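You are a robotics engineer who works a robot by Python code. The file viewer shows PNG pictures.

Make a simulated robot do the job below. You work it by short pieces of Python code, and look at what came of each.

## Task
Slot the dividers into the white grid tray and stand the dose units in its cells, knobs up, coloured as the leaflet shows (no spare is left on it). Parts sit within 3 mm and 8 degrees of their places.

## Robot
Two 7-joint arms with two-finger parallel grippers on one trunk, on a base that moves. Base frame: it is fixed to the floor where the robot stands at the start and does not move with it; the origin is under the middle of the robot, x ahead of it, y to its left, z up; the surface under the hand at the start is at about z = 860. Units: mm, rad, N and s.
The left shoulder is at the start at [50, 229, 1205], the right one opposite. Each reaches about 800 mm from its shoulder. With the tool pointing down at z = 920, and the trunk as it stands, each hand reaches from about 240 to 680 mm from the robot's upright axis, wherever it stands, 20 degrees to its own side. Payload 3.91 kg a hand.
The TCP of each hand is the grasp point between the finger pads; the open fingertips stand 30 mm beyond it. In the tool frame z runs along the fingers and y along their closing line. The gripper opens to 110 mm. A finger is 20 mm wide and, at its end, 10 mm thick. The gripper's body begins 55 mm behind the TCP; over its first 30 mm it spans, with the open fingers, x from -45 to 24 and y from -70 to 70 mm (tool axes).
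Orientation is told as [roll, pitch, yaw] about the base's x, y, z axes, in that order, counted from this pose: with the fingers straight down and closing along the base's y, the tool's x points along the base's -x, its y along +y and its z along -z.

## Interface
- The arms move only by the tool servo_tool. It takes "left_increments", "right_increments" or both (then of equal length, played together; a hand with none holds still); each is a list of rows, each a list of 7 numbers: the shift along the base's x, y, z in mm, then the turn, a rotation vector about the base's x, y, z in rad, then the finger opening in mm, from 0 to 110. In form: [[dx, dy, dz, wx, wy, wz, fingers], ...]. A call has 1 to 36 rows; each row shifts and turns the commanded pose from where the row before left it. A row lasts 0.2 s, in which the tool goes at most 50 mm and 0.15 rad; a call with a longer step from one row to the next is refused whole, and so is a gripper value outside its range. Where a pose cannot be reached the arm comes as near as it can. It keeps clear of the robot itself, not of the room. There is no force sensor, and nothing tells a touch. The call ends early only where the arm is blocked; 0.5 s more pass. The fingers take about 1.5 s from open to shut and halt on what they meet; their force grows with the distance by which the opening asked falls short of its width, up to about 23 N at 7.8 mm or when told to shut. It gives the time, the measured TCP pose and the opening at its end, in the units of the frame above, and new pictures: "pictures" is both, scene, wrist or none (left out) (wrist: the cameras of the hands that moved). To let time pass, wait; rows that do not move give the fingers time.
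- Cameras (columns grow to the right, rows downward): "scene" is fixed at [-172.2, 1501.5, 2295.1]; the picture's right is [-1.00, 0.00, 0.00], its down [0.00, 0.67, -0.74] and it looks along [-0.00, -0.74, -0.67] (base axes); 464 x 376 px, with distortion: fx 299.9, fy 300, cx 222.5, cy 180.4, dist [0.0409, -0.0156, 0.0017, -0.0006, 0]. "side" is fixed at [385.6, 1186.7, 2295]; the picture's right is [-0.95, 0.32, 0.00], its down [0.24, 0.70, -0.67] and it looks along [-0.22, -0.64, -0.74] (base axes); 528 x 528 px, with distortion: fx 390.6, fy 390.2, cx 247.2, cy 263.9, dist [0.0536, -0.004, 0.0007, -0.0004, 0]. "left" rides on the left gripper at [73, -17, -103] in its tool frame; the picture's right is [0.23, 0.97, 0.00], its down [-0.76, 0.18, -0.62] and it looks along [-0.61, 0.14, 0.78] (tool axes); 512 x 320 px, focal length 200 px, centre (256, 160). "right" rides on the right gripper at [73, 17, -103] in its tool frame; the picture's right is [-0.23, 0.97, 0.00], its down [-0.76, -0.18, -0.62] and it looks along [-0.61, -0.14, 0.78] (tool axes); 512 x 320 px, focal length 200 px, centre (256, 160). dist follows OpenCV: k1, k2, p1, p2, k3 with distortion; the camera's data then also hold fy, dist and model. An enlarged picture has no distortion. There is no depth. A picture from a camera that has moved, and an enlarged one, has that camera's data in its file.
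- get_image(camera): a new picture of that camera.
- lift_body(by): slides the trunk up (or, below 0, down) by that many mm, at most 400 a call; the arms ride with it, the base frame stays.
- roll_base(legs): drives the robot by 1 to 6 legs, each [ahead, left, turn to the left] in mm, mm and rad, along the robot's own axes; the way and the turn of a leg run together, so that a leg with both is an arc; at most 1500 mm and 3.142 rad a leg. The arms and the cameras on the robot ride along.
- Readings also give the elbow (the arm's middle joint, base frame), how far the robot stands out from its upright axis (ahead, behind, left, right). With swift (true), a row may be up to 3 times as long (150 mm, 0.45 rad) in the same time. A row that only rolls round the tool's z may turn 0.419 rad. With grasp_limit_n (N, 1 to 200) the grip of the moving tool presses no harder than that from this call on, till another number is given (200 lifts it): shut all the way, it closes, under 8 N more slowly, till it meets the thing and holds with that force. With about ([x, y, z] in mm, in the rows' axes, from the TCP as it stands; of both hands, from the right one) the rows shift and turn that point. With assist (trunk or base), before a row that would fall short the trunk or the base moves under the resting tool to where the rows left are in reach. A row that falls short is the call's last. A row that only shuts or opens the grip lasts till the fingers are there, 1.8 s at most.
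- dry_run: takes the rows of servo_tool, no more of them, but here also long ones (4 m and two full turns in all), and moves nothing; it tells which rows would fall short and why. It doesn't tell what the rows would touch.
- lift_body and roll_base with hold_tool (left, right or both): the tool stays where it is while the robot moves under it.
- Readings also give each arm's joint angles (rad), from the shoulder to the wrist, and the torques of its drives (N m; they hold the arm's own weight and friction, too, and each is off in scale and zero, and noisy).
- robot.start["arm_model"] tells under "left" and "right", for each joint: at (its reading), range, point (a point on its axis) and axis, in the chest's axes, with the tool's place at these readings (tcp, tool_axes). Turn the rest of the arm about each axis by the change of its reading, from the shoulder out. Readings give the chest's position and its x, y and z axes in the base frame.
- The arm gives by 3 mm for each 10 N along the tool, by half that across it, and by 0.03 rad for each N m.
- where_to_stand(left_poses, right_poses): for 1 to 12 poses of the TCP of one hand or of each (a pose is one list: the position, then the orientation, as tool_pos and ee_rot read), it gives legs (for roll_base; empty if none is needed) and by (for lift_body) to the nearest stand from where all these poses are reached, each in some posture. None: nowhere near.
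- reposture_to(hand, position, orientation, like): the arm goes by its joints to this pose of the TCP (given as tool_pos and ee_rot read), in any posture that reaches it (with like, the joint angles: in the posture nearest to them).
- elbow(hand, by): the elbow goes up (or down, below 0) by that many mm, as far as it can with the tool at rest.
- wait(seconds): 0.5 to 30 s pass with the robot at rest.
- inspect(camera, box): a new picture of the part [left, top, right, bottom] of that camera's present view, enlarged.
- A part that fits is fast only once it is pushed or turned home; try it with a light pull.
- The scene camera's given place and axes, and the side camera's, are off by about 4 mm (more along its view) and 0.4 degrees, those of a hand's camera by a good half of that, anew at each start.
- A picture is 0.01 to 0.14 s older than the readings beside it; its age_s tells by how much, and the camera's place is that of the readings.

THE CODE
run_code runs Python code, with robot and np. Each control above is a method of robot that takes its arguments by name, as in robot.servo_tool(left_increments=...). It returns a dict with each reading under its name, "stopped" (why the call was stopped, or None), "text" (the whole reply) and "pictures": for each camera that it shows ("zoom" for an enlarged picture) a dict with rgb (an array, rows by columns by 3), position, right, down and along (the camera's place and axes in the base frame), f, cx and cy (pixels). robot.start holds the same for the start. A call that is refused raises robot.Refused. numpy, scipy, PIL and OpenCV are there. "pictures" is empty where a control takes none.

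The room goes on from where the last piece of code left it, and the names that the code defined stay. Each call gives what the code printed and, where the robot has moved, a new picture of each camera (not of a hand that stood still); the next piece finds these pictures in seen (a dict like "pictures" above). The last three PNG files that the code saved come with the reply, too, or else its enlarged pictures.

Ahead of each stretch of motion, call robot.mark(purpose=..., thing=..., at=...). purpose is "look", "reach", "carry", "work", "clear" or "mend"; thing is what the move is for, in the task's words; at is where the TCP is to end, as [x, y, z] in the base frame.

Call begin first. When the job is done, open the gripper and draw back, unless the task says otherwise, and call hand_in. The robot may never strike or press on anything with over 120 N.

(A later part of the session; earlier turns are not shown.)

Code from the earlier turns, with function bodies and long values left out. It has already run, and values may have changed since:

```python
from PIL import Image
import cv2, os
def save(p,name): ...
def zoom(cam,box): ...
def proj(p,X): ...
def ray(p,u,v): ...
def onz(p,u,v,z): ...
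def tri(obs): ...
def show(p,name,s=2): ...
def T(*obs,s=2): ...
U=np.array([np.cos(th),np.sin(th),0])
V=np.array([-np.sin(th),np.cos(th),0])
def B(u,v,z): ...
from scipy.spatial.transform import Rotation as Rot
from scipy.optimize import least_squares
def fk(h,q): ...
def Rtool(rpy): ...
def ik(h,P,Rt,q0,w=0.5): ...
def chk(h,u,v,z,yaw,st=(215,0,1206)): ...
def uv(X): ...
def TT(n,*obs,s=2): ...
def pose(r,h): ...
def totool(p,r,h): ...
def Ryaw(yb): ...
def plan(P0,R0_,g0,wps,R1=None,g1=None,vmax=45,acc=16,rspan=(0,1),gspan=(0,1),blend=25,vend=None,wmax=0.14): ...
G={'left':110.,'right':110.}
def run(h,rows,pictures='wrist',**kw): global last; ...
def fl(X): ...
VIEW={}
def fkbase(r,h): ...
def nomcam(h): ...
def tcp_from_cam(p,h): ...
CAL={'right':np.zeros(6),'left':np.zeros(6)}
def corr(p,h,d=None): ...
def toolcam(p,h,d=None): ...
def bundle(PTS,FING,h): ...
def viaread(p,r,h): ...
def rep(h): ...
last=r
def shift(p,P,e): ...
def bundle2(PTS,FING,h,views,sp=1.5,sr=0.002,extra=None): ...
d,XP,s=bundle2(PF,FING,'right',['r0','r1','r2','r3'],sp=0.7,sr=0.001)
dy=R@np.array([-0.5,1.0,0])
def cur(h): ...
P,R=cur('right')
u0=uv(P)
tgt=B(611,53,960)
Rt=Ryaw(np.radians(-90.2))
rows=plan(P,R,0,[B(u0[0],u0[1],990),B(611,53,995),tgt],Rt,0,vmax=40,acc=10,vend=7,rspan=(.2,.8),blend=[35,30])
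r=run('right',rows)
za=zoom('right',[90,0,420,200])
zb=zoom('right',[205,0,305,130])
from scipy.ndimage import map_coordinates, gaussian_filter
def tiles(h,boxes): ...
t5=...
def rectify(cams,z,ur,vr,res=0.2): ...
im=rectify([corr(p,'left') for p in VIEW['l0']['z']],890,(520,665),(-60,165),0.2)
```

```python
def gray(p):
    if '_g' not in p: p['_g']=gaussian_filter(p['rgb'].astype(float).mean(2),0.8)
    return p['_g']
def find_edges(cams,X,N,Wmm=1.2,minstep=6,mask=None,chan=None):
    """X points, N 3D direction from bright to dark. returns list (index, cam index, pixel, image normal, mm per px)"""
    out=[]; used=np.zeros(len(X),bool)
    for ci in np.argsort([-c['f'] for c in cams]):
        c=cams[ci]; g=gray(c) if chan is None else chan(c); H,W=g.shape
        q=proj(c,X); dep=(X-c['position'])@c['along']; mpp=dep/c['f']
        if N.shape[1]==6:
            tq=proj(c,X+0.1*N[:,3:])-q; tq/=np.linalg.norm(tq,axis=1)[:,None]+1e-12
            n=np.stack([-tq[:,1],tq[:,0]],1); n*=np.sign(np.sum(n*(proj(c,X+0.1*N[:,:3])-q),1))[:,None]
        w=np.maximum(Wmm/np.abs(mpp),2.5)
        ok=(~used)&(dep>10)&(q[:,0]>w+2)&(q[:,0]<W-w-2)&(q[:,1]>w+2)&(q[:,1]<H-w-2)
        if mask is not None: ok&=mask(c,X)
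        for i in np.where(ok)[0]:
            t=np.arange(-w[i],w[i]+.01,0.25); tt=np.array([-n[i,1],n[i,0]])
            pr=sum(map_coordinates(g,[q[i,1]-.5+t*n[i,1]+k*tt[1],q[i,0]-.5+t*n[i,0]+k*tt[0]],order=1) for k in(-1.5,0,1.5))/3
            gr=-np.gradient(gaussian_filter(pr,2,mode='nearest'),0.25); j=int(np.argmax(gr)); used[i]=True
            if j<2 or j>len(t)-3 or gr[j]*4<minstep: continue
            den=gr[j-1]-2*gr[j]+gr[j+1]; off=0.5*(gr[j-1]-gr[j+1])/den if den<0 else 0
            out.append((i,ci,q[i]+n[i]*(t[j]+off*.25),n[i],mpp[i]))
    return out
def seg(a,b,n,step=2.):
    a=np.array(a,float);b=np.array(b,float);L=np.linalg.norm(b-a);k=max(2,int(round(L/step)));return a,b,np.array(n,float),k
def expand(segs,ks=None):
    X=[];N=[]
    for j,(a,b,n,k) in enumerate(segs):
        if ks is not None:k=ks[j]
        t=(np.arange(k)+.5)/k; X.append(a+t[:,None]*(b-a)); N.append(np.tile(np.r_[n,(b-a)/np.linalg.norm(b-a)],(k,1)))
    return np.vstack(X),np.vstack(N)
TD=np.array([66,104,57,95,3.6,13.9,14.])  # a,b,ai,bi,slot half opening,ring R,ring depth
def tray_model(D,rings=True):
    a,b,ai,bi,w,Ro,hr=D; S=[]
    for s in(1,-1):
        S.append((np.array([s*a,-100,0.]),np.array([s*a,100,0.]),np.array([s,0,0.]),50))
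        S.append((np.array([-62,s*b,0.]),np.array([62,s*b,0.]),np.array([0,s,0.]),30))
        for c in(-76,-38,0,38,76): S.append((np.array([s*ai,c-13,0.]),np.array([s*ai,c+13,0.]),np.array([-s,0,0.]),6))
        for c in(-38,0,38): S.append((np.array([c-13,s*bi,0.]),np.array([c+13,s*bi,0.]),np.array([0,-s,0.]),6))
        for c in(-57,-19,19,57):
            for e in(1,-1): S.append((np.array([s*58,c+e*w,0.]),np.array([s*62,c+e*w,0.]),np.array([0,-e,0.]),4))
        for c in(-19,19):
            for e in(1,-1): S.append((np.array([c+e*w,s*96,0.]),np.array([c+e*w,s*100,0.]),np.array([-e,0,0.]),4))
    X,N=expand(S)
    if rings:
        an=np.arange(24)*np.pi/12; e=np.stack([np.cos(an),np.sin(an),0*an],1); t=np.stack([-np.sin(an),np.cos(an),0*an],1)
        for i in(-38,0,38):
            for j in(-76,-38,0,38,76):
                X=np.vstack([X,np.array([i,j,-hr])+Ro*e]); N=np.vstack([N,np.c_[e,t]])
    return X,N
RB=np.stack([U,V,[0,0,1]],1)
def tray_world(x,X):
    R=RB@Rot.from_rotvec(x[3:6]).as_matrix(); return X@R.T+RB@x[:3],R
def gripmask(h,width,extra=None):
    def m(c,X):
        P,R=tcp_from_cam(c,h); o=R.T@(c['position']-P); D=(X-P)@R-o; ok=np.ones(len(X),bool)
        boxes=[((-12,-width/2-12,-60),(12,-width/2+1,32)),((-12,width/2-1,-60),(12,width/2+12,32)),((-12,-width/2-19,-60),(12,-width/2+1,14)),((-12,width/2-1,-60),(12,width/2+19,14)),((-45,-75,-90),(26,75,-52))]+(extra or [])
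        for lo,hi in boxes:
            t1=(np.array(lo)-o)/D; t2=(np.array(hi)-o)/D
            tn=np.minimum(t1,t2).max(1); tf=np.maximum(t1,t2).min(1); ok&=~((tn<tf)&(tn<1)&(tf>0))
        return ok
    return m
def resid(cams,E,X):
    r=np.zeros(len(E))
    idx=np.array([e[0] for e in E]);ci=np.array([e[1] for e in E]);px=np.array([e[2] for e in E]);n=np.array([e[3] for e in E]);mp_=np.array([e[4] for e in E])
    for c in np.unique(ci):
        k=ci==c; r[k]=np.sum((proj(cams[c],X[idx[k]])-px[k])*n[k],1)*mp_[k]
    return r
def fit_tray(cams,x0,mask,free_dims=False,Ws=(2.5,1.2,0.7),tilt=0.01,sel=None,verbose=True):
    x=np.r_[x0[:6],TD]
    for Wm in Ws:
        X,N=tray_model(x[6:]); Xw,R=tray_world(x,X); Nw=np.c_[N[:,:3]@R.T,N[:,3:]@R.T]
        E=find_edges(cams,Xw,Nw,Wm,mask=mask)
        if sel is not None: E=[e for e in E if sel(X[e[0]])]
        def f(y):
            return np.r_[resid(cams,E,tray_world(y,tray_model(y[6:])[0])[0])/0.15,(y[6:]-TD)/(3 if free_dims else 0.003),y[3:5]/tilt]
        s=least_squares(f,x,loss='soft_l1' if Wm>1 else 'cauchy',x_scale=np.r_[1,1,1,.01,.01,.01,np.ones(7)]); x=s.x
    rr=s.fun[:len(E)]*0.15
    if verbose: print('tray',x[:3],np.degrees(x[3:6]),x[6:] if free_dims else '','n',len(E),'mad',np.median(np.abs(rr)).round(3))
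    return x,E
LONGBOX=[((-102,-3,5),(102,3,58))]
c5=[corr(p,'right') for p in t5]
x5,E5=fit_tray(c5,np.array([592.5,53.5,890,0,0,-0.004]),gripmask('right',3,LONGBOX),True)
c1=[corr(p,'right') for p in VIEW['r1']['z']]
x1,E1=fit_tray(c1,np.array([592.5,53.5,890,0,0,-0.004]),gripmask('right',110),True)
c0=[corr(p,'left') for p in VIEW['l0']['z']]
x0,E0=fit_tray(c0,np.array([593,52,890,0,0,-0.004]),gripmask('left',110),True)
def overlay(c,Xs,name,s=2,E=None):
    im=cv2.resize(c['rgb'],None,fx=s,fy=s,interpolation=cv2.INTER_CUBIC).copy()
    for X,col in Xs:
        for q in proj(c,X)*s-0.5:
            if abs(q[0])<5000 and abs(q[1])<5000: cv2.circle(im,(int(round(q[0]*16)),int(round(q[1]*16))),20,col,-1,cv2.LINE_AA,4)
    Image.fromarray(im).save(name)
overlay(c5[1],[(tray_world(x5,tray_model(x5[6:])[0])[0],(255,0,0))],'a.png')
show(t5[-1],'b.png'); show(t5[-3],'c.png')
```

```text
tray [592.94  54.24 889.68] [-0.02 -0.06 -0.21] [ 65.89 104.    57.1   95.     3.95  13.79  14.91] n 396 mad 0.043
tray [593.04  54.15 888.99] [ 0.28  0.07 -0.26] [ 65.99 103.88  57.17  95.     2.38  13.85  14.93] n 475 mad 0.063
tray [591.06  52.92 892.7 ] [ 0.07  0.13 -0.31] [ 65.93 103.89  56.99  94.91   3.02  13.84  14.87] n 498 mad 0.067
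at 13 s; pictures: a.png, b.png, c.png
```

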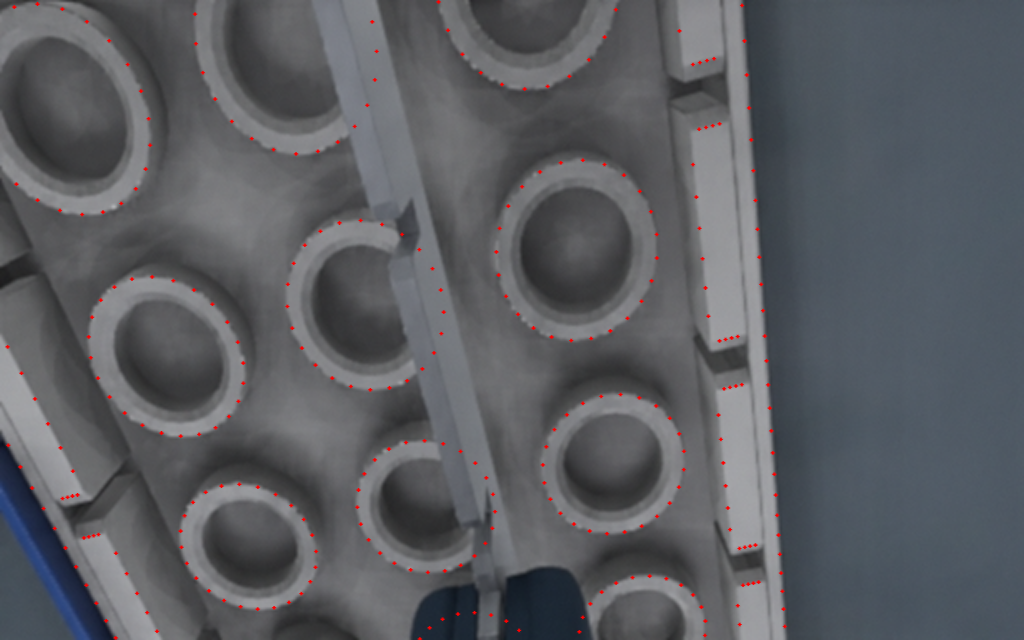

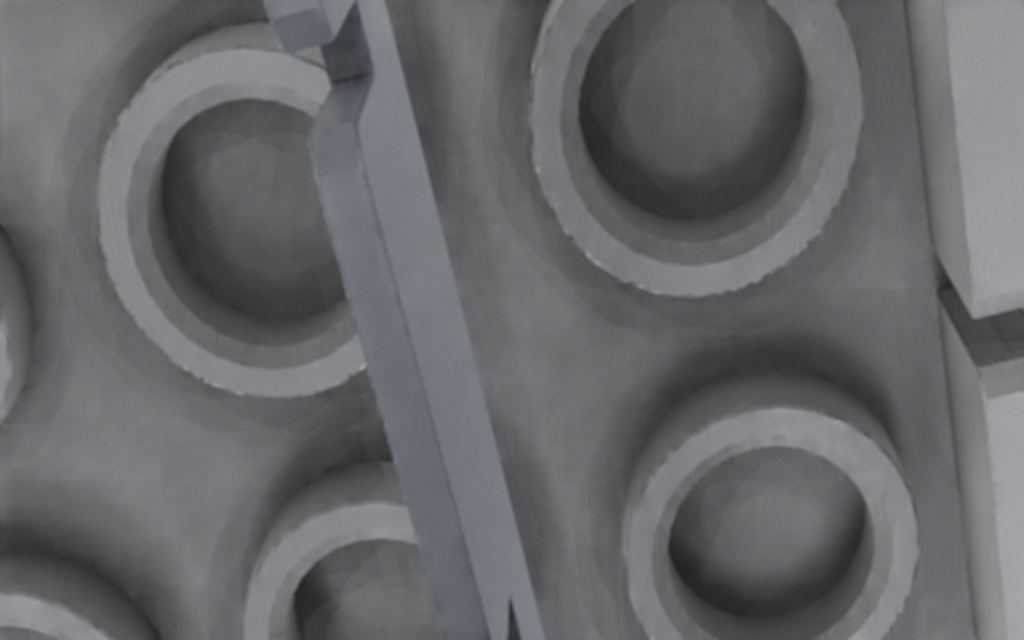

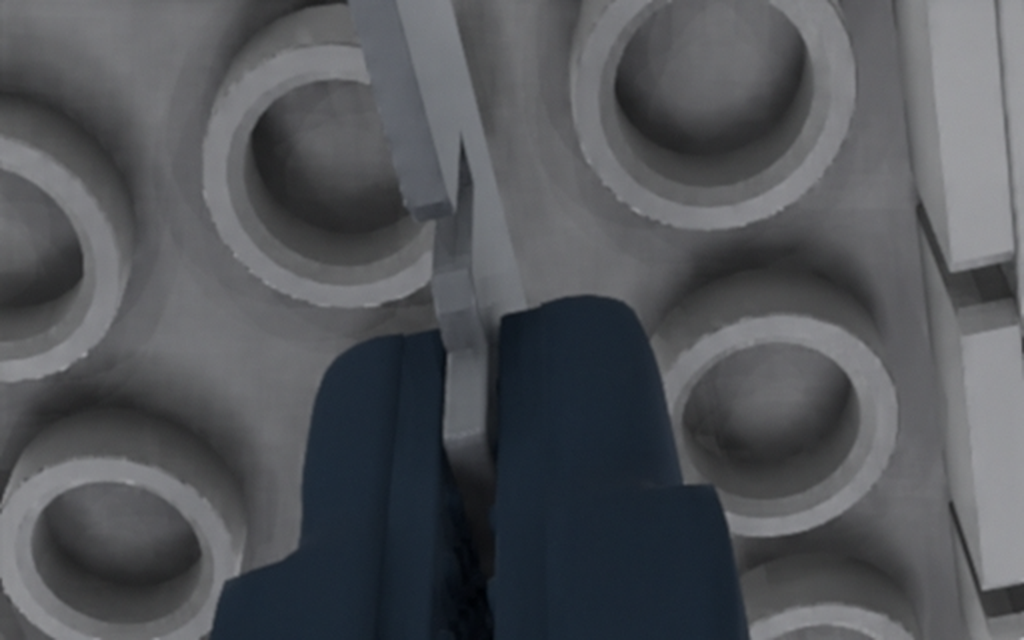

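```python
TD=np.array([65.95,103.95,57.05,95,3.9,13.82,14.95])
def fit_div(pts,lines,x0=(0,0,54),free=False):
    # divider frame in tool axes: x along, y across, h up = -z
    def W(x,p):
        p=np.atleast_2d(np.array(p,float))*[1,1,-1]; return (p-[0,0,-32])@Rot.from_rotvec(x[3:6]).as_matrix().T+[0,0,-32]+x[:3]
    def f(x):
        r=[x[3:6]/np.array([.01,.01,.005])]
        for c,(u,v),p in pts: r.append((proj(c,W(x,p))[0]*2-[u,v])/2)
        for c,(u,v),a,b in lines:
            q=proj(c,W(x,[a,b]))*2; t=q[1]-q[0]; t/=np.linalg.norm(t); r.append([((u-q[0,0])*t[1]-(v-q[0,1])*t[0])/2])
        return np.concatenate(r)
    s=least_squares(f,np.r_[x0,0,0,0],x_scale=[1,1,1,.01,.01,.01])
    print('div',s.x[:3],np.degrees(s.x[3:]),'sd',np.sqrt(np.diag(np.linalg.inv(s.jac.T@s.jac)))*[1,1,1,57,57,57]);print(s.fun*2)
    return s.x,(lambda p:W(s.x,p))
ca=toolcam(t5[-1],'right'); cb=toolcam(t5[-3],'right')
pts=[]
for c,a,b,x,h in [(ca,(270,17),(320,8),61,32),(ca,(285,52),(334,40),59,30),(ca,(311,130),(356,122),55,30),(ca,(316,177),(361,168),53,32),(ca,(330,82),(371,73),55,16),
  (cb,(410,209),(448,202),23,32),(cb,(417,222),(453,214),21,30),(cb,(433,275),(470,268),17,30),(cb,(441,320),(478,311),15,32),(cb,(447,352),(485,345),12,32),(cb,(444,440),(486,431),12,44)]:
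    pts+=[(c,a,(x,-1.5,h)),(c,b,(x,1.5,h))]
lines=[(ca,(385,0),(0,1.5,0),(60,1.5,0)),(ca,(539,640),(0,1.5,0),(60,1.5,0)),(cb,(452,0),(0,1.5,0),(60,1.5,0)),(cb,(527,305),(0,1.5,0),(60,1.5,0))]
xd,Wd=fit_div(pts,lines)
x5,E5=fit_tray(c5,x5,gripmask('right',3,LONGBOX))
P,R=tcp_from_cam(t5[-1],'right')
def to_tray(x,Xw):
    R=RB@Rot.from_rotvec(x[3:6]).as_matrix(); return (Xw-RB@x[:3])@R
print(to_tray(x5,Wd([[100,0,0],[0,0,0],[-100,0,0],[0,0,32]])@R.T+P))
```

```text
div [-0.73  0.01 54.44] [0.21 0.28 0.16] sd [0.05 0.06 0.17 0.13 0.24 0.07]
[ 0.75  0.99  1.15 -1.56  2.04  2.11 -3.58 -1.04  1.73  2.34 -0.4  -4.78  2.82  1.56 -2.71 -2.23  2.2   4.28 -2.21 -2.26  2.65  3.65 -0.86 -3.81
  0.8   1.54 -1.9  -2.08  2.49  4.4   1.04 -3.27  2.11  1.49 -0.02 -4.8  -4.19  0.08 -4.22 -0.1   1.63  3.26 -0.17 -1.08  0.47  1.26  0.31 -1.
  5.17 -2.32 -0.94]
tray [592.91  54.24 889.66] [-0.04 -0.11 -0.2 ]  n 397 mad 0.063
[[  17.15   99.19   16.98]
 [  17.06   -0.81   16.64]
 [  16.97 -100.81   16.29]
 [  17.25   -0.92   48.64]]
at 13 s; pictures: none, as the robot has not moved
```

```python
def small(h,duvz,fr=(0.25,0.4,0.25,0.1),rot=(0,0,0),g=None,zfr=None):
    d=RB@np.array(duvz,float); w=RB@np.array(rot,float); g=G[h] if g is None else g
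    zfr=fr if zfr is None else zfr
    return [[float(d[0]*a),float(d[1]*a),float(d[2]*b),*map(float,w*a),float(g)] for a,b in zip(fr,zfr)]
P,R=cur('right')
robot.mark(purpose='carry',thing='long divider',at=fl(P+B(1.9,0.8,-13.6)))
r=run('right',small('right',(1.9,0.8,-13.6),fr=(.5,.4,.1,0),zfr=(.25,.4,.25,.1)))
RBOX=[[100,0,220,75],[120,60,240,135],[170,120,290,195],[230,0,350,75],[235,55,355,130],[245,115,365,195]]
def meas_tray(h,boxes,x0,mask):
    ts=tiles(h,boxes); cs=[corr(p,h) for p in ts]; x,E=fit_tray(cs,x0,mask); P,R=tcp_from_cam(ts[0],h)
    return x,P,R,ts,cs
x6,P,R,t6,c6=meas_tray('right',RBOX,x5,gripmask('right',3,LONGBOX))
print(to_tray(x6,Wd([[100,0,0],[0,0,0],[-100,0,0],[0,0,32]])@R.T+P))
zq=zoom('right',[90,0,420,200]); overlay(corr(zq,'right'),[(tray_world(x6,tray_model(TD)[0])[0],(255,0,0))],'a.png')
```

```text
t 14.2 right uvz [613.88  53.02 946.2 ] rot [-0.001, -0.006, -1.776] grip 2.5 stopped None n 4
tray [593.11  53.3  887.71] [-0.04 -0.1  -0.25]  n 381 mad 0.072
[[  19.5    99.53    3.42]
 [  19.5    -0.47    3.1 ]
 [  19.5  -100.48    2.77]
 [  19.66   -0.58   35.1 ]]
at 14 s; pictures: scene, right, side, a.png
```

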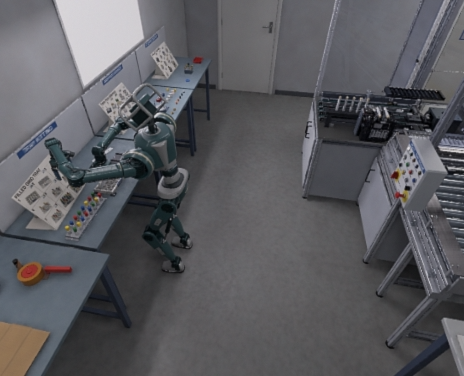

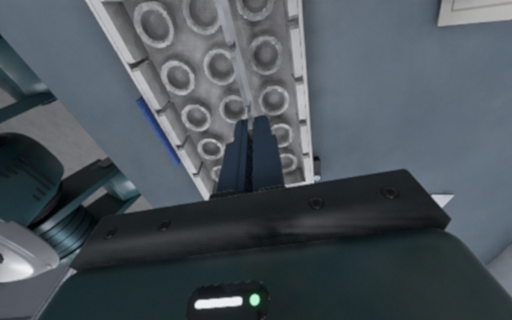

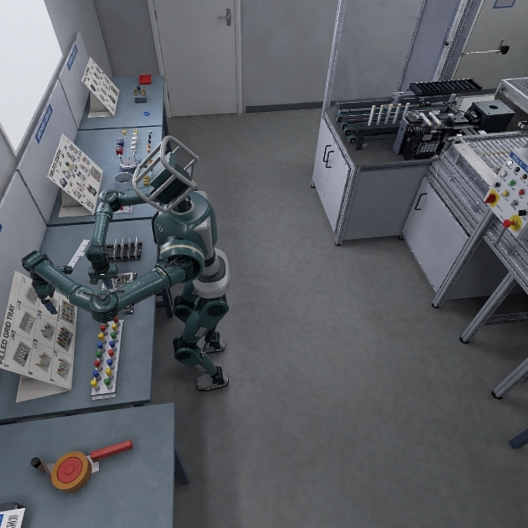

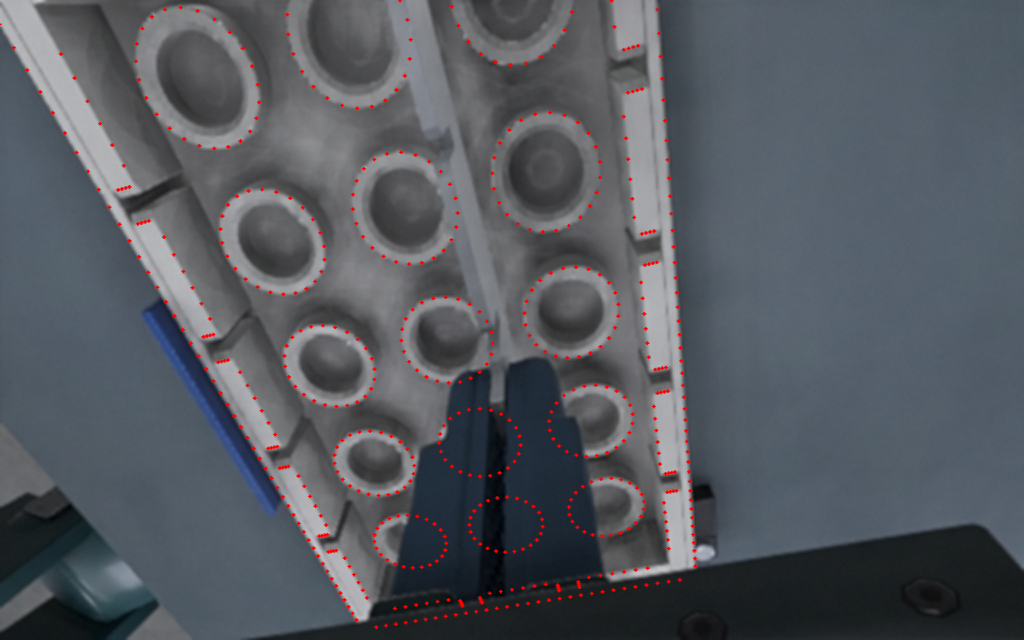

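```python
P,R=cur('right')
robot.mark(purpose='carry',thing='long divider',at=fl(P+B(-0.4,0.5,-11)))
r=run('right',small('right',(-0.4,0.5,-11),fr=(1,0,0,0),zfr=(.15,.3,.35,.2)))
x7,P,R,t7,c7=meas_tray('right',RBOX,x5,gripmask('right',3,LONGBOX))
print(to_tray(x7,Wd([[100,0,0],[0,0,0],[-100,0,0],[0,0,32]])@R.T+P))
def divwire(Wd,long=True):
    L=100.3 if long else 62.3; pts=[]
    prof=[(-L,0),(-L,32)]
    for c in((-57,-19) if long else ()): prof+=[(c-4,32),(c-2,30),(c-2,16),(c+2,16),(c+2,30),(c+4,32)]
    prof+=[(-12,32),(-12,44),(12,44),(12,32)]
    for c in((19,57) if long else ()): prof+=[(c-4,32),(c-2,30),(c-2,16),(c+2,16),(c+2,30),(c+4,32)]
    prof+=[(L,32),(L,0),(-L,0)]
    for a,b in zip(prof[:-1],prof[1:]):
        n=max(1,int(np.hypot(b[0]-a[0],b[1]-a[1])/3))
        for t in np.arange(n)/n:
            for y in(-1.5,1.5): pts.append((a[0]+t*(b[0]-a[0]),y,a[1]+t*(b[1]-a[1])))
    return Wd(pts)
zq=zoom('right',[205,0,305,130]); overlay(toolcam(zq,'right'),[(divwire(Wd),(255,0,0))],'a.png')
print(r['right_joint torques'])
```

```text
t 15.4 right uvz [613.14  54.6  936.7 ] rot [-0.001, -0.005, -1.776] grip 2.5 stopped None n 4
tray [592.49  52.49 889.81] [-0.05 -0.13 -0.26]  n 356 mad 0.073
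[[ 19.07 100.8   -7.27]
 [ 19.03   0.8   -7.63]
 [ 18.99 -99.2   -8.  ]
 [ 19.22   0.68  24.37]]
[8.75, -1.49, 5.98, 0.66, -0.1, 0.02, 0.06]
at 15 s; pictures: scene, right, side, a.png
```

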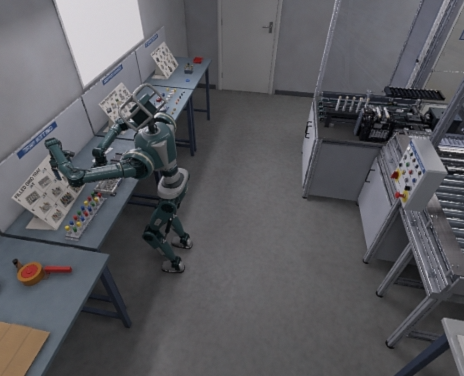

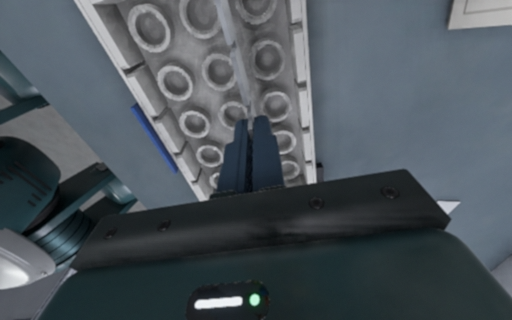

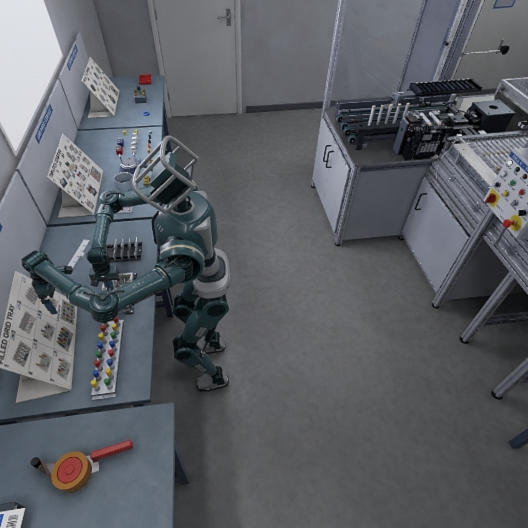

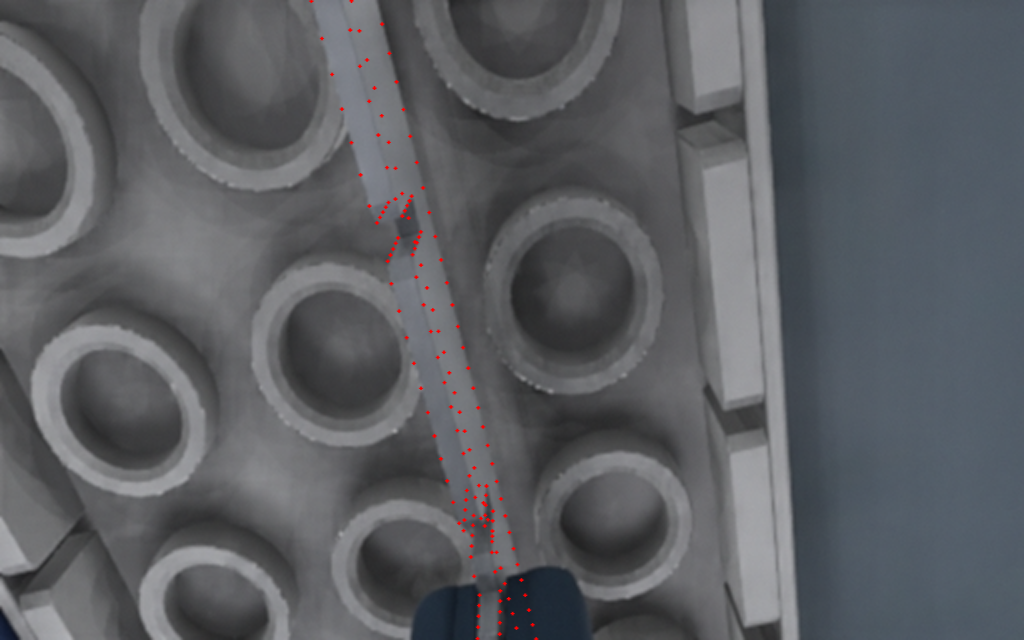

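```python
P,R=cur('right')
robot.mark(purpose='carry',thing='long divider',at=fl(P+B(0,-0.5,-19.6)))
r=run('right',small('right',(0,-0.5,-19.6),fr=(1,0,0,0,0),zfr=(.15,.3,.3,.17,.08)))
x8,P,R,t8,c8=meas_tray('right',RBOX,x5,gripmask('right',3,LONGBOX))
print(to_tray(x8,Wd([[100,0,0],[0,0,0],[-100,0,0],[0,0,32]])@R.T+P))
zq=zoom('right',[205,0,305,130]); overlay(toolcam(zq,'right'),[(divwire(Wd),(255,0,0))],'a.png')
print(r['right_joint torques'])
zs=zoom('side',[55,215,143,303]); show(zs,'b.png')
```

```text
t 16.6 right uvz [612.54  54.58 919.1 ] rot [0.003, 0.001, -1.776] grip 2.5 stopped None n 5
tray [593.71  54.81 888.59] [ 0.03 -0.09 -0.29]  n 292 mad 0.07
[[ 18.72 100.29 -24.91]
 [ 18.72   0.29 -25.49]
 [ 18.72 -99.71 -26.06]
 [ 18.83   0.11   6.51]]
[7.16, -1.62, 4.53, 0.8, 0.05, -0.22, -0.02]
at 17 s; pictures: scene, right, side, a.png, b.png
```

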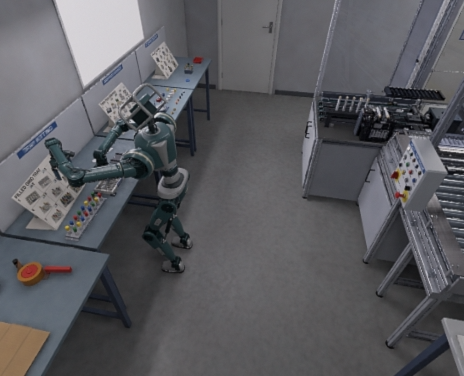

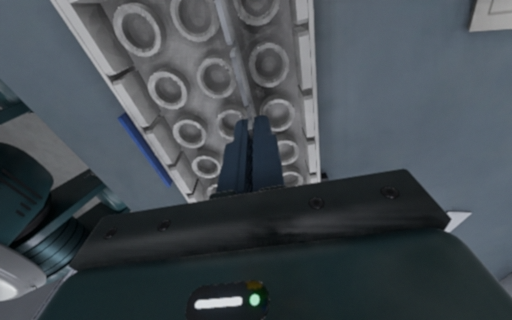

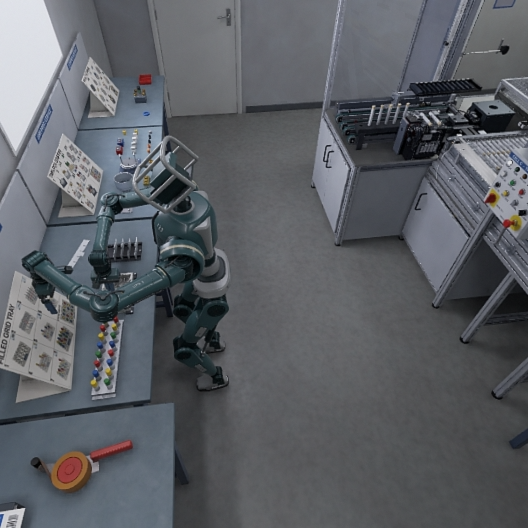

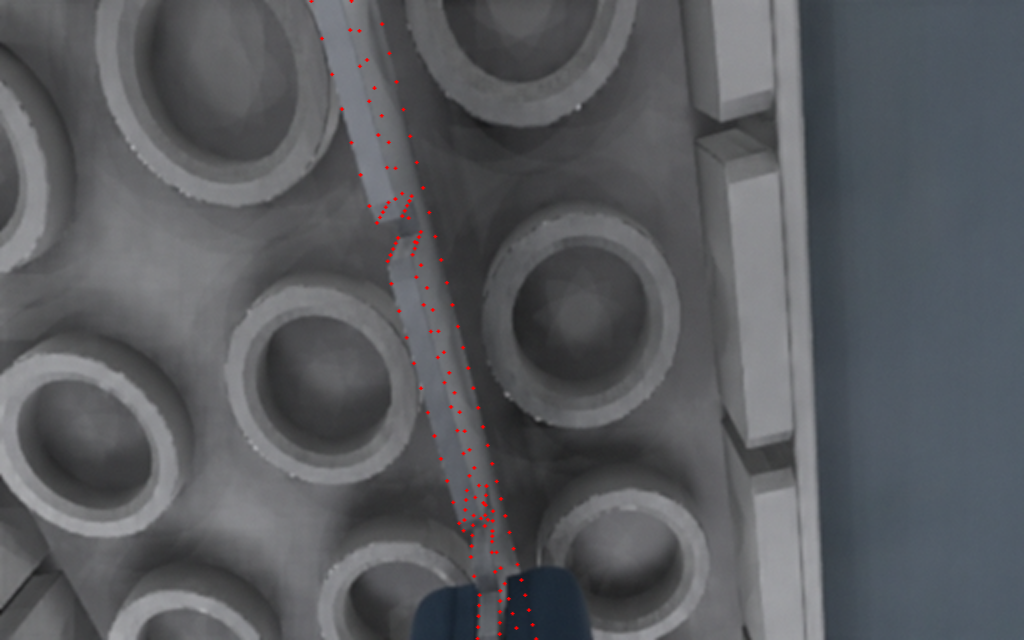

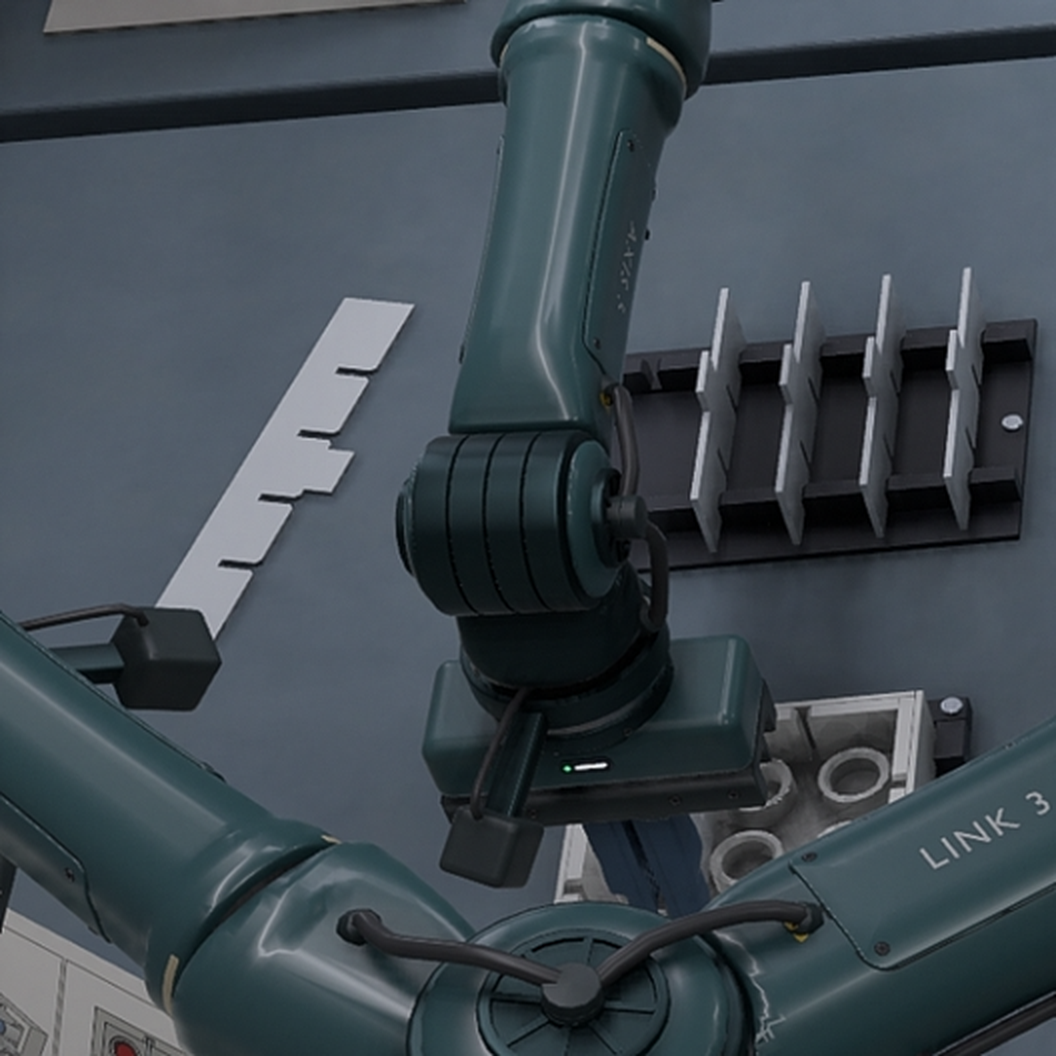

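```python
TRAYS=[x5,x6,x7,x8,x1]
def Rb(x,y,z): return RB@np.stack([x,y,z],1).astype(float)
def Rhand(psi):
    zt_=np.array([-np.sin(psi),np.cos(psi),0]); yt=np.array([0,0,-1.]); return Rb(np.cross(yt,zt_),yt,zt_)
def chest(r=None):
    r=r or last; return np.array(r['chest position']),np.array(r['chest axes']).T
def iktraj(h,poses,q=None,verbose=True):
    c,C=chest(); q=np.array(last[h+'_joint angles']) if q is None else q
    for P,R in poses:
        q,e=ik(h,C.T@(P-c),C.T@R,q)
        if verbose: print(uv(P),q,round(e,2),'elb',uv(C@fk(h,q)[2][3]+c).round())
    return q
def interp(P0,R0_,P1,R1,n):
    rv=Rot.from_matrix(R1@R0_.T).as_rotvec(); return [(P0+(P1-P0)*t,Rot.from_rotvec(rv*t).as_matrix()@R0_) for t in np.arange(1,n+1)/n]
an=np.radians(16.1); eL=np.array([np.sin(an),np.cos(an),0]); gp=np.array([812.4,-239.5,890.3])-42*eL
Ppick=RB@gp; Rpick=Ryaw(np.radians(-106.1))
P,R=cur('right'); PL,RL=cur('left')
psi=np.radians(15); Rh=Rhand(psi); tab=B(700,-10,1010)  # plate centre line at the tab
Ph=tab-Rh@np.array([42,0,28.5])
q=iktraj('right',interp(P,R,Ppick,Rpick,3)+interp(Ppick+[0,0,60],Rpick,Ph,Rh,8))
def big(P0,R0_,P1,R1,g): return [*map(float,P1-P0),*map(float,Rot.from_matrix(R1@R0_.T).as_rotvec()),g]
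Pl=tab+[0,0,28+10]; Rl=Ryaw(psi)
zr=[0,0,0,0,0,0]
rr=[big(P,R,P+[0,0,60],R,20),big(P+[0,0,60],R,Ppick+[0,0,60],Rpick,50),big(Ppick+[0,0,60],Rpick,Ppick,Rpick,50),big(Ppick,Rpick,Ppick+[0,0,60],Rpick,32),big(Ppick+[0,0,60],Rpick,Ph,Rh,32),zr+[32],zr+[32]]
ll=[zr+[110]]*4+[zr+[110],big(PL,RL,Pl+[0,0,50],Rl,26),big(Pl+[0,0,50],Rl,Pl,Rl,26)]
print(robot.dry_run(left_increments=ll,right_increments=rr)['text'])
iktraj('left',interp(PL,RL,Pl,Rl,3)+interp(Pl,Rl,B(574,53,920),Ryaw(np.pi/2),3));
```

```text
[675.26 -56.59 908.99] [ 1.44  0.38 -1.72  1.58 -1.7   1.37 -0.24] 0.0 elb [ 558. -327. 1160.]
[ 738.   -168.22  899.64] [ 1.43  0.56 -1.71  1.42 -1.66  1.34 -0.51] 0.0 elb [ 536. -379. 1161.]
[ 800.75 -279.85  890.3 ] [ 1.4   0.59 -1.68  1.03 -1.59  1.32 -0.84] 0.0 elb [ 530. -388. 1154.]
[ 784.01 -250.92  957.76] [ 1.48  0.6  -1.6   1.04 -1.4   1.52 -0.76] 0.0 elb [ 532. -390. 1176.]
[ 767.27 -221.99  965.22] [ 1.44  0.58 -1.54  1.   -1.25  1.59 -0.68] 0.0 elb [ 534. -385. 1167.]
[ 750.52 -193.06  972.69] [ 1.39  0.58 -1.48  1.   -1.1   1.62 -0.57] 0.0 elb [ 532. -384. 1156.]
[ 733.78 -164.13  980.15] [ 1.33  0.59 -1.42  1.03 -0.95  1.61 -0.46] 0.0 elb [ 528. -387. 1141.]
[ 717.04 -135.19  987.61] [ 1.26  0.61 -1.37  1.09 -0.8   1.55 -0.34] 0.0 elb [ 519. -393. 1124.]
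[ 700.29 -106.26  995.08] [ 1.17  0.63 -1.32  1.18 -0.66  1.44 -0.24] 0.0 elb [ 508. -400. 1104.]
[ 683.55  -77.33 1002.54] [ 1.07  0.66 -1.27  1.3  -0.53  1.3  -0.18] 0.0 elb [ 494. -406. 1082.]
[ 666.81  -48.4  1010.  ] [ 0.95  0.67 -1.22  1.42 -0.4   1.14 -0.14] 0.0 elb [ 477. -408. 1058.]
every row is in reach
[ 730.73  151.28 1087.92] [ 1.69  0.57 -1.51  1.48 -1.48  1.71 -2.13] 0.0 elb [ 536.  376. 1235.]
[ 715.37   70.64 1067.96] [ 1.66  0.39 -1.52  1.47 -1.49  1.66 -1.88] 0.0 elb [ 559.  326. 1229.]
[ 700.  -10. 1048.] [ 1.63  0.18 -1.54  1.38 -1.52  1.62 -1.68] 0.0 elb [ 574.  262. 1222.]
[ 658.     11.   1005.33] [ 1.57  0.3  -1.59  1.63 -1.57  1.55 -1.11] 0.0 elb [ 568.  298. 1200.]
[616.    32.   962.67] [ 1.49  0.39 -1.63  1.83 -1.67  1.5  -0.56] 0.0 elb [ 559.  326. 1176.]
[574.  53. 920.] [ 1.38  0.47 -1.67  1.99 -1.81  1.47 -0.03] 0.0 elb [ 545.  350. 1145.]
at 17 s; pictures: scene, side
```

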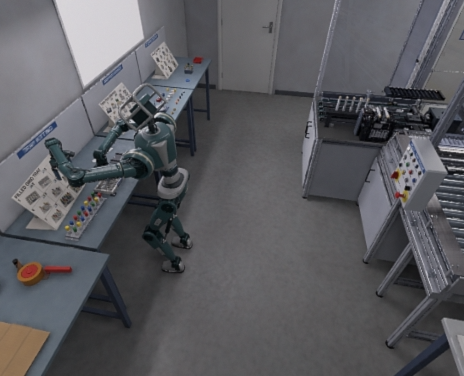

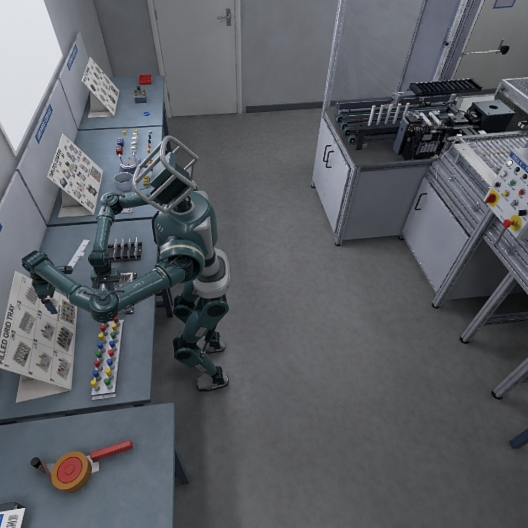

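```python
P,R=cur('right'); u0=uv(P)
robot.mark(purpose='clear',thing='long divider',at=fl(P+[0,0,30]))
tgt=Ppick+[0,0,14]
rows=[[0,0,0,0,0,0,16]]+plan(P,R,16,[P+[0,0,55],tgt+[0,0,62],tgt],Rpick,50,vmax=45,acc=12,vend=8,rspan=(.15,.8),gspan=(.15,.7),blend=[26,45])
k=4
r=run('right',rows[:1],pictures='none')
robot.mark(purpose='mend',thing='fallen long divider',at=fl(tgt))
r=run('right',rows[1:]); rep('right')
za=zoom('right',[160,0,360,170]); show(za,'a.png')
zb=zoom('right',[195,70,315,150]); show(zb,'b.png')
zc=zoom('right',[170,0,300,85]); show(zc,'c.png')
```

```text
t 17.2 right uvz [612.69  54.82 915.9 ] rot [0.002, 0.001, -1.776] grip 16.6 stopped None n 1
t 20.7 right uvz [ 799.7 -279.3  901.8] rot [-0.002, -0.006, -2.05] grip 49.7 stopped None n 15
  cam-tcp uvz [ 799.33 -280.13  902.16] rpy(bench,deg) [  -0.1    -0.23 -106.08]
at 21 s; pictures: scene, right, side, a.png, b.png, c.png
```

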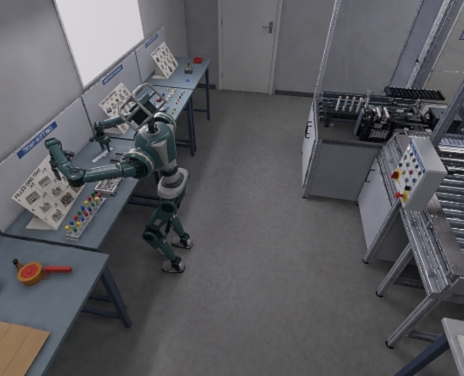

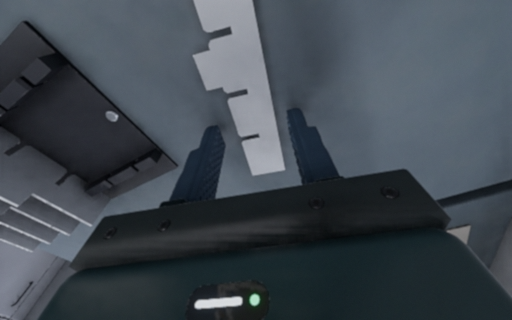

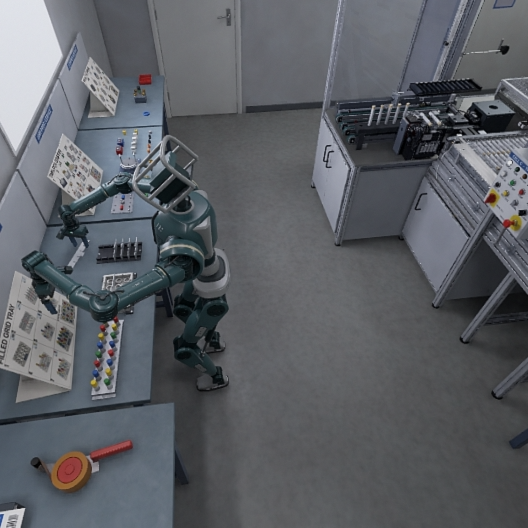

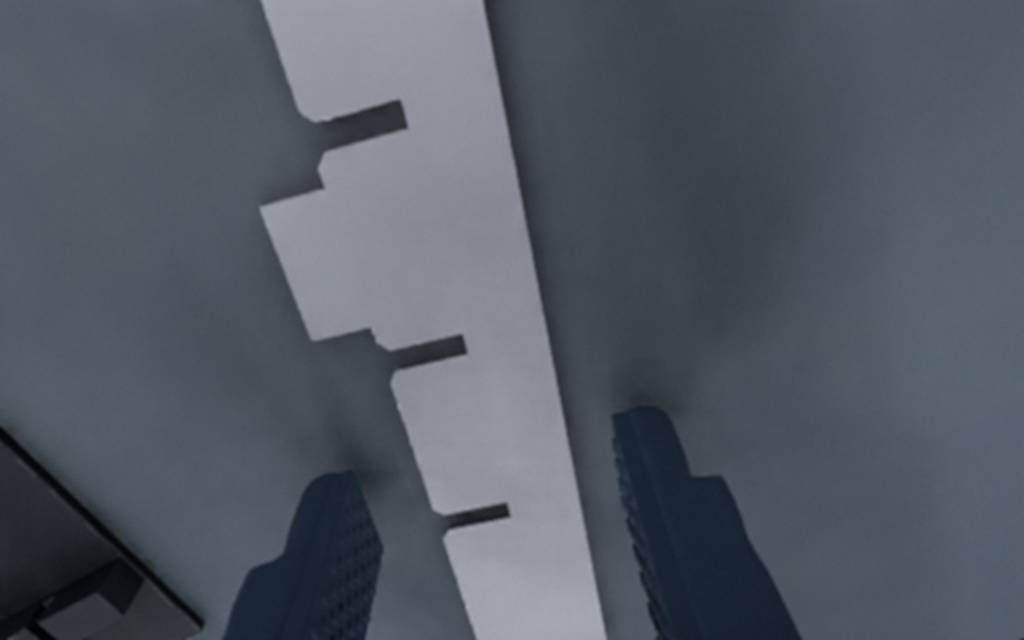

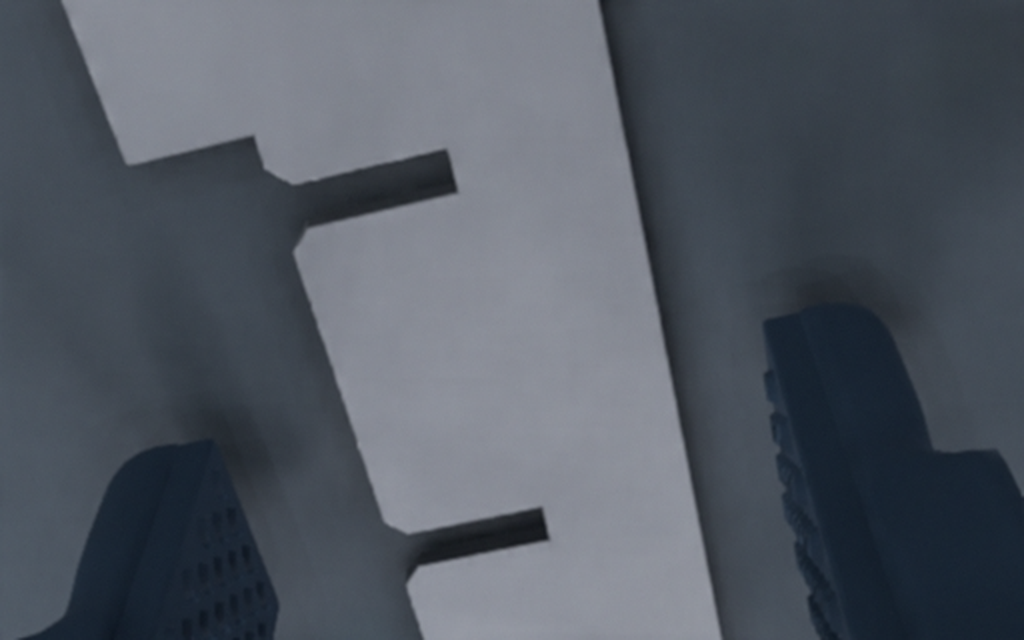

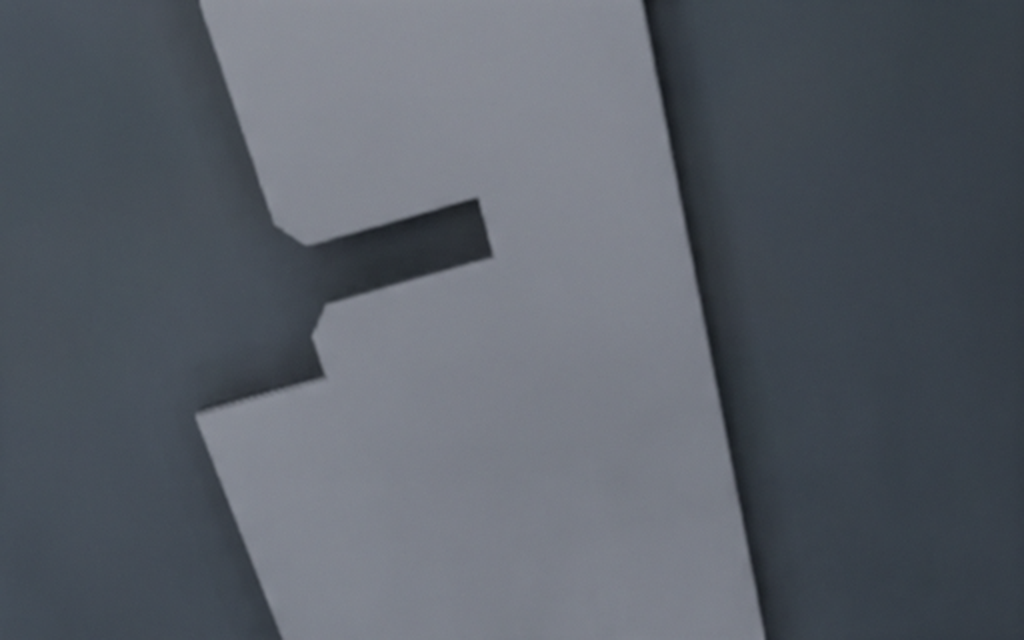

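```python
zd=zoom('right',[215,120,315,185])
DD=np.array([100.3,32,44,12,2,16.,2])  # half length, body h, tab h, tab half, notch half, notch bottom, chamfer
def long_face(D,y=0):
    L,H,Ht,tw,nw,nb,ch=D; S=[]
    def s(a,b,n,k): S.append((np.array([a[0],y,a[1]],float),np.array([b[0],y,b[1]],float),np.array([n[0],0,n[1]],float),k))
    s((-98,0),(98,0),(0,-1),80); s((-10,Ht),(10,Ht),(0,1),10)
    for e in(1,-1):
        s((e*L,2),(e*L,30),(e,0),14); s((e*tw,33.5),(e*tw,42.5),(e,0),6)
        s((e*25,H),(e*51,H),(0,1),13); s((e*63,H),(e*98,H),(0,1),16)
        for c in(19,57):
            for k in(1,-1): s((e*c+k*nw,17.5),(e*c+k*nw,28.5),(-k,0),7)
            s((e*c-1,nb),(e*c+1,nb),(0,1),2)
    return expand(S)
def fit_face(cams,t0,R0_,mask=None,free=False,Ws=(4,1.5,0.7),prior=0.01,y=0,model=long_face,chan=None,sgn=1):
    x=np.r_[t0,0,0,0,DD]
    def W(x,X): return X@(Rot.from_rotvec(x[3:6]).as_matrix()@R0_).T+x[:3]
    for Wm in Ws:
        X,N=model(x[6:],y); R=Rot.from_rotvec(x[3:6]).as_matrix()@R0_
        E=find_edges(cams,W(x,X),np.c_[sgn*N[:,:3]@R.T,N[:,3:]@R.T],Wm,mask=mask,chan=chan)
        s=least_squares(lambda v:np.r_[resid(cams,E,W(v,model(v[6:],y)[0]))/0.12,(v[6:]-DD)/(2 if free else .003),v[3:6]/prior],x,loss='soft_l1' if Wm>1 else 'cauchy',x_scale=np.r_[1,1,1,.01,.01,.01,np.ones(7)]); x=s.x
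    print('face',x[:3],np.degrees(x[3:6]),x[6:] if free else '','n',len(E),'mad',np.median(np.abs(s.fun[:len(E)])*.12).round(3))
    return x,(lambda X:W(x,np.atleast_2d(np.array(X,float))))
ct=[toolcam(p,'right') for p in (za,zb,zc,zd)]
Rf=np.stack([[1,0,0],[0,0,1],[0,-1,0]],1).astype(float)
xf,Wf=fit_face(ct,np.array([42,17,39.]),Rf,free=True,prior=np.array([.005,.005,.05]))
print(Wf([[-42,0,0],[-42,0,32],[-42,0,16],[50,0,16]]))
overlay(ct[0],[(Wf(long_face(xf[6:])[0]),(255,0,0))],'a.png')
overlay(ct[3],[(Wf(long_face(xf[6:])[0]),(255,0,0))],'b.png')
print(last['right_joint torques'])
```

```text
face [44.46 16.7  39.71] [-0.1   0.18 -0.1 ] [100.34  31.91  43.89  11.92   2.04  15.58   2.  ] n 171 mad 0.01
[[  2.46  16.77  39.84]
 [  2.4  -15.23  39.89]
 [  2.43   0.77  39.87]
 [ 94.43   0.61  39.58]]
[9.86, 1.12, 5.04, 0.96, -0.01, 0.0, 0.01]
at 21 s; pictures: a.png, b.png
```

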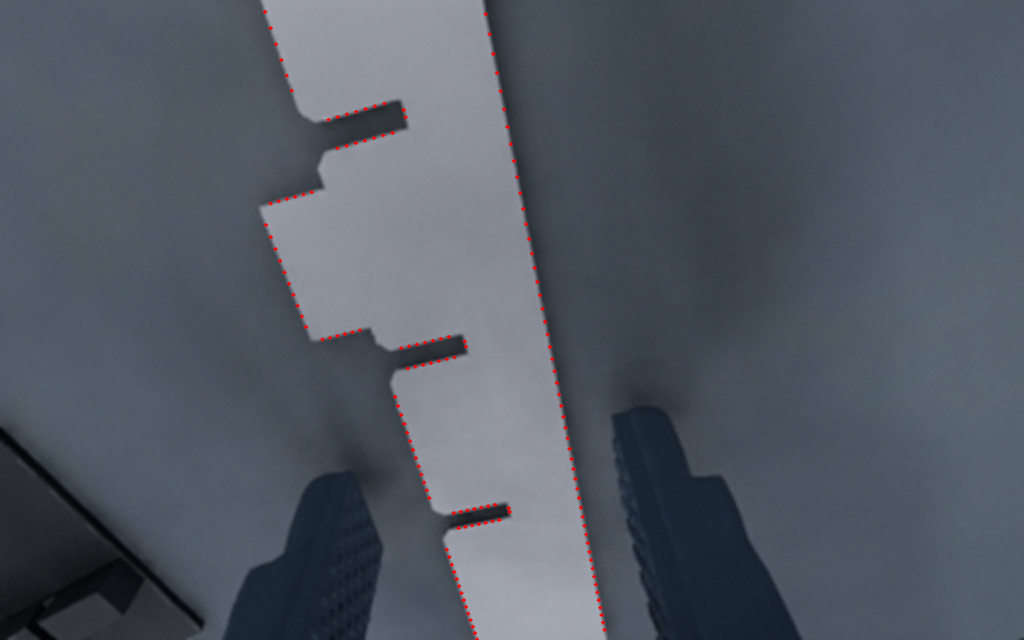

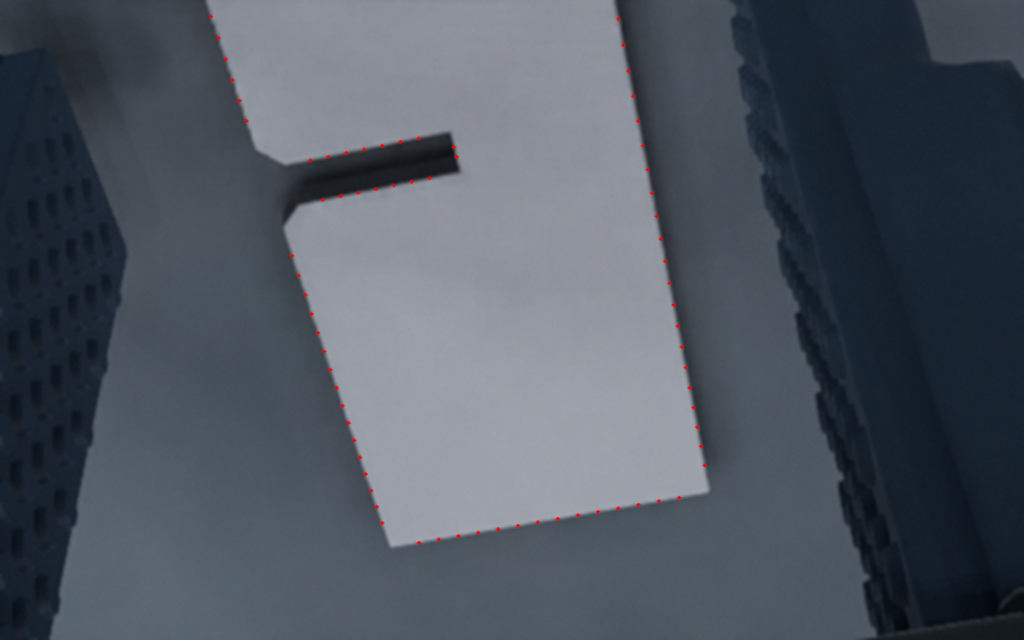

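```python
DD=np.array([100.4,31.95,43.95,11.95,2.03,15.55,2])
P,R=cur('right'); d=uv(R@np.array([1.0,0.75,0]))+[0,0,-13.1]
robot.mark(purpose='mend',thing='fallen long divider',at=fl(P+RB@d))
r=run('right',small('right',d,fr=(.6,.4,0,0),zfr=(.3,.4,.22,.08),g=42))
def flatfit(t0,**k):
    ts=tiles('right',[[160,0,360,190],[195,70,315,150],[170,0,300,85],[215,120,315,185]]); ct=[toolcam(p,'right') for p in ts]
    xf,Wf=fit_face(ct,np.array(t0),Rf,prior=np.array([.02,.01,.05]),**k); return xf,Wf,ct
xf,Wf,ct=flatfit([43.4,16,27])
print(Wf([[-42,0,0],[-42,0,32],[-42,0,16],[50,0,16]])); print(r['right_joint torques'])
show(ct[1],'a.png')
```

```text
t 21.8 right uvz [ 801.04 -280.87  889.9 ] rot [-0.002, -0.006, -2.05] grip 41.9 stopped None n 4
face [43.82 16.04 27.52] [-0.25  0.19 -0.09]  n 171 mad 0.015
[[  1.82  16.1   27.65]
 [  1.77 -15.9   27.79]
 [  1.8    0.1   27.72]
 [ 93.79  -0.04  27.42]]
[9.33, 1.33, 4.69, 1.17, 0.04, -0.16, 0.05]
at 22 s; pictures: scene, right, side, a.png
```

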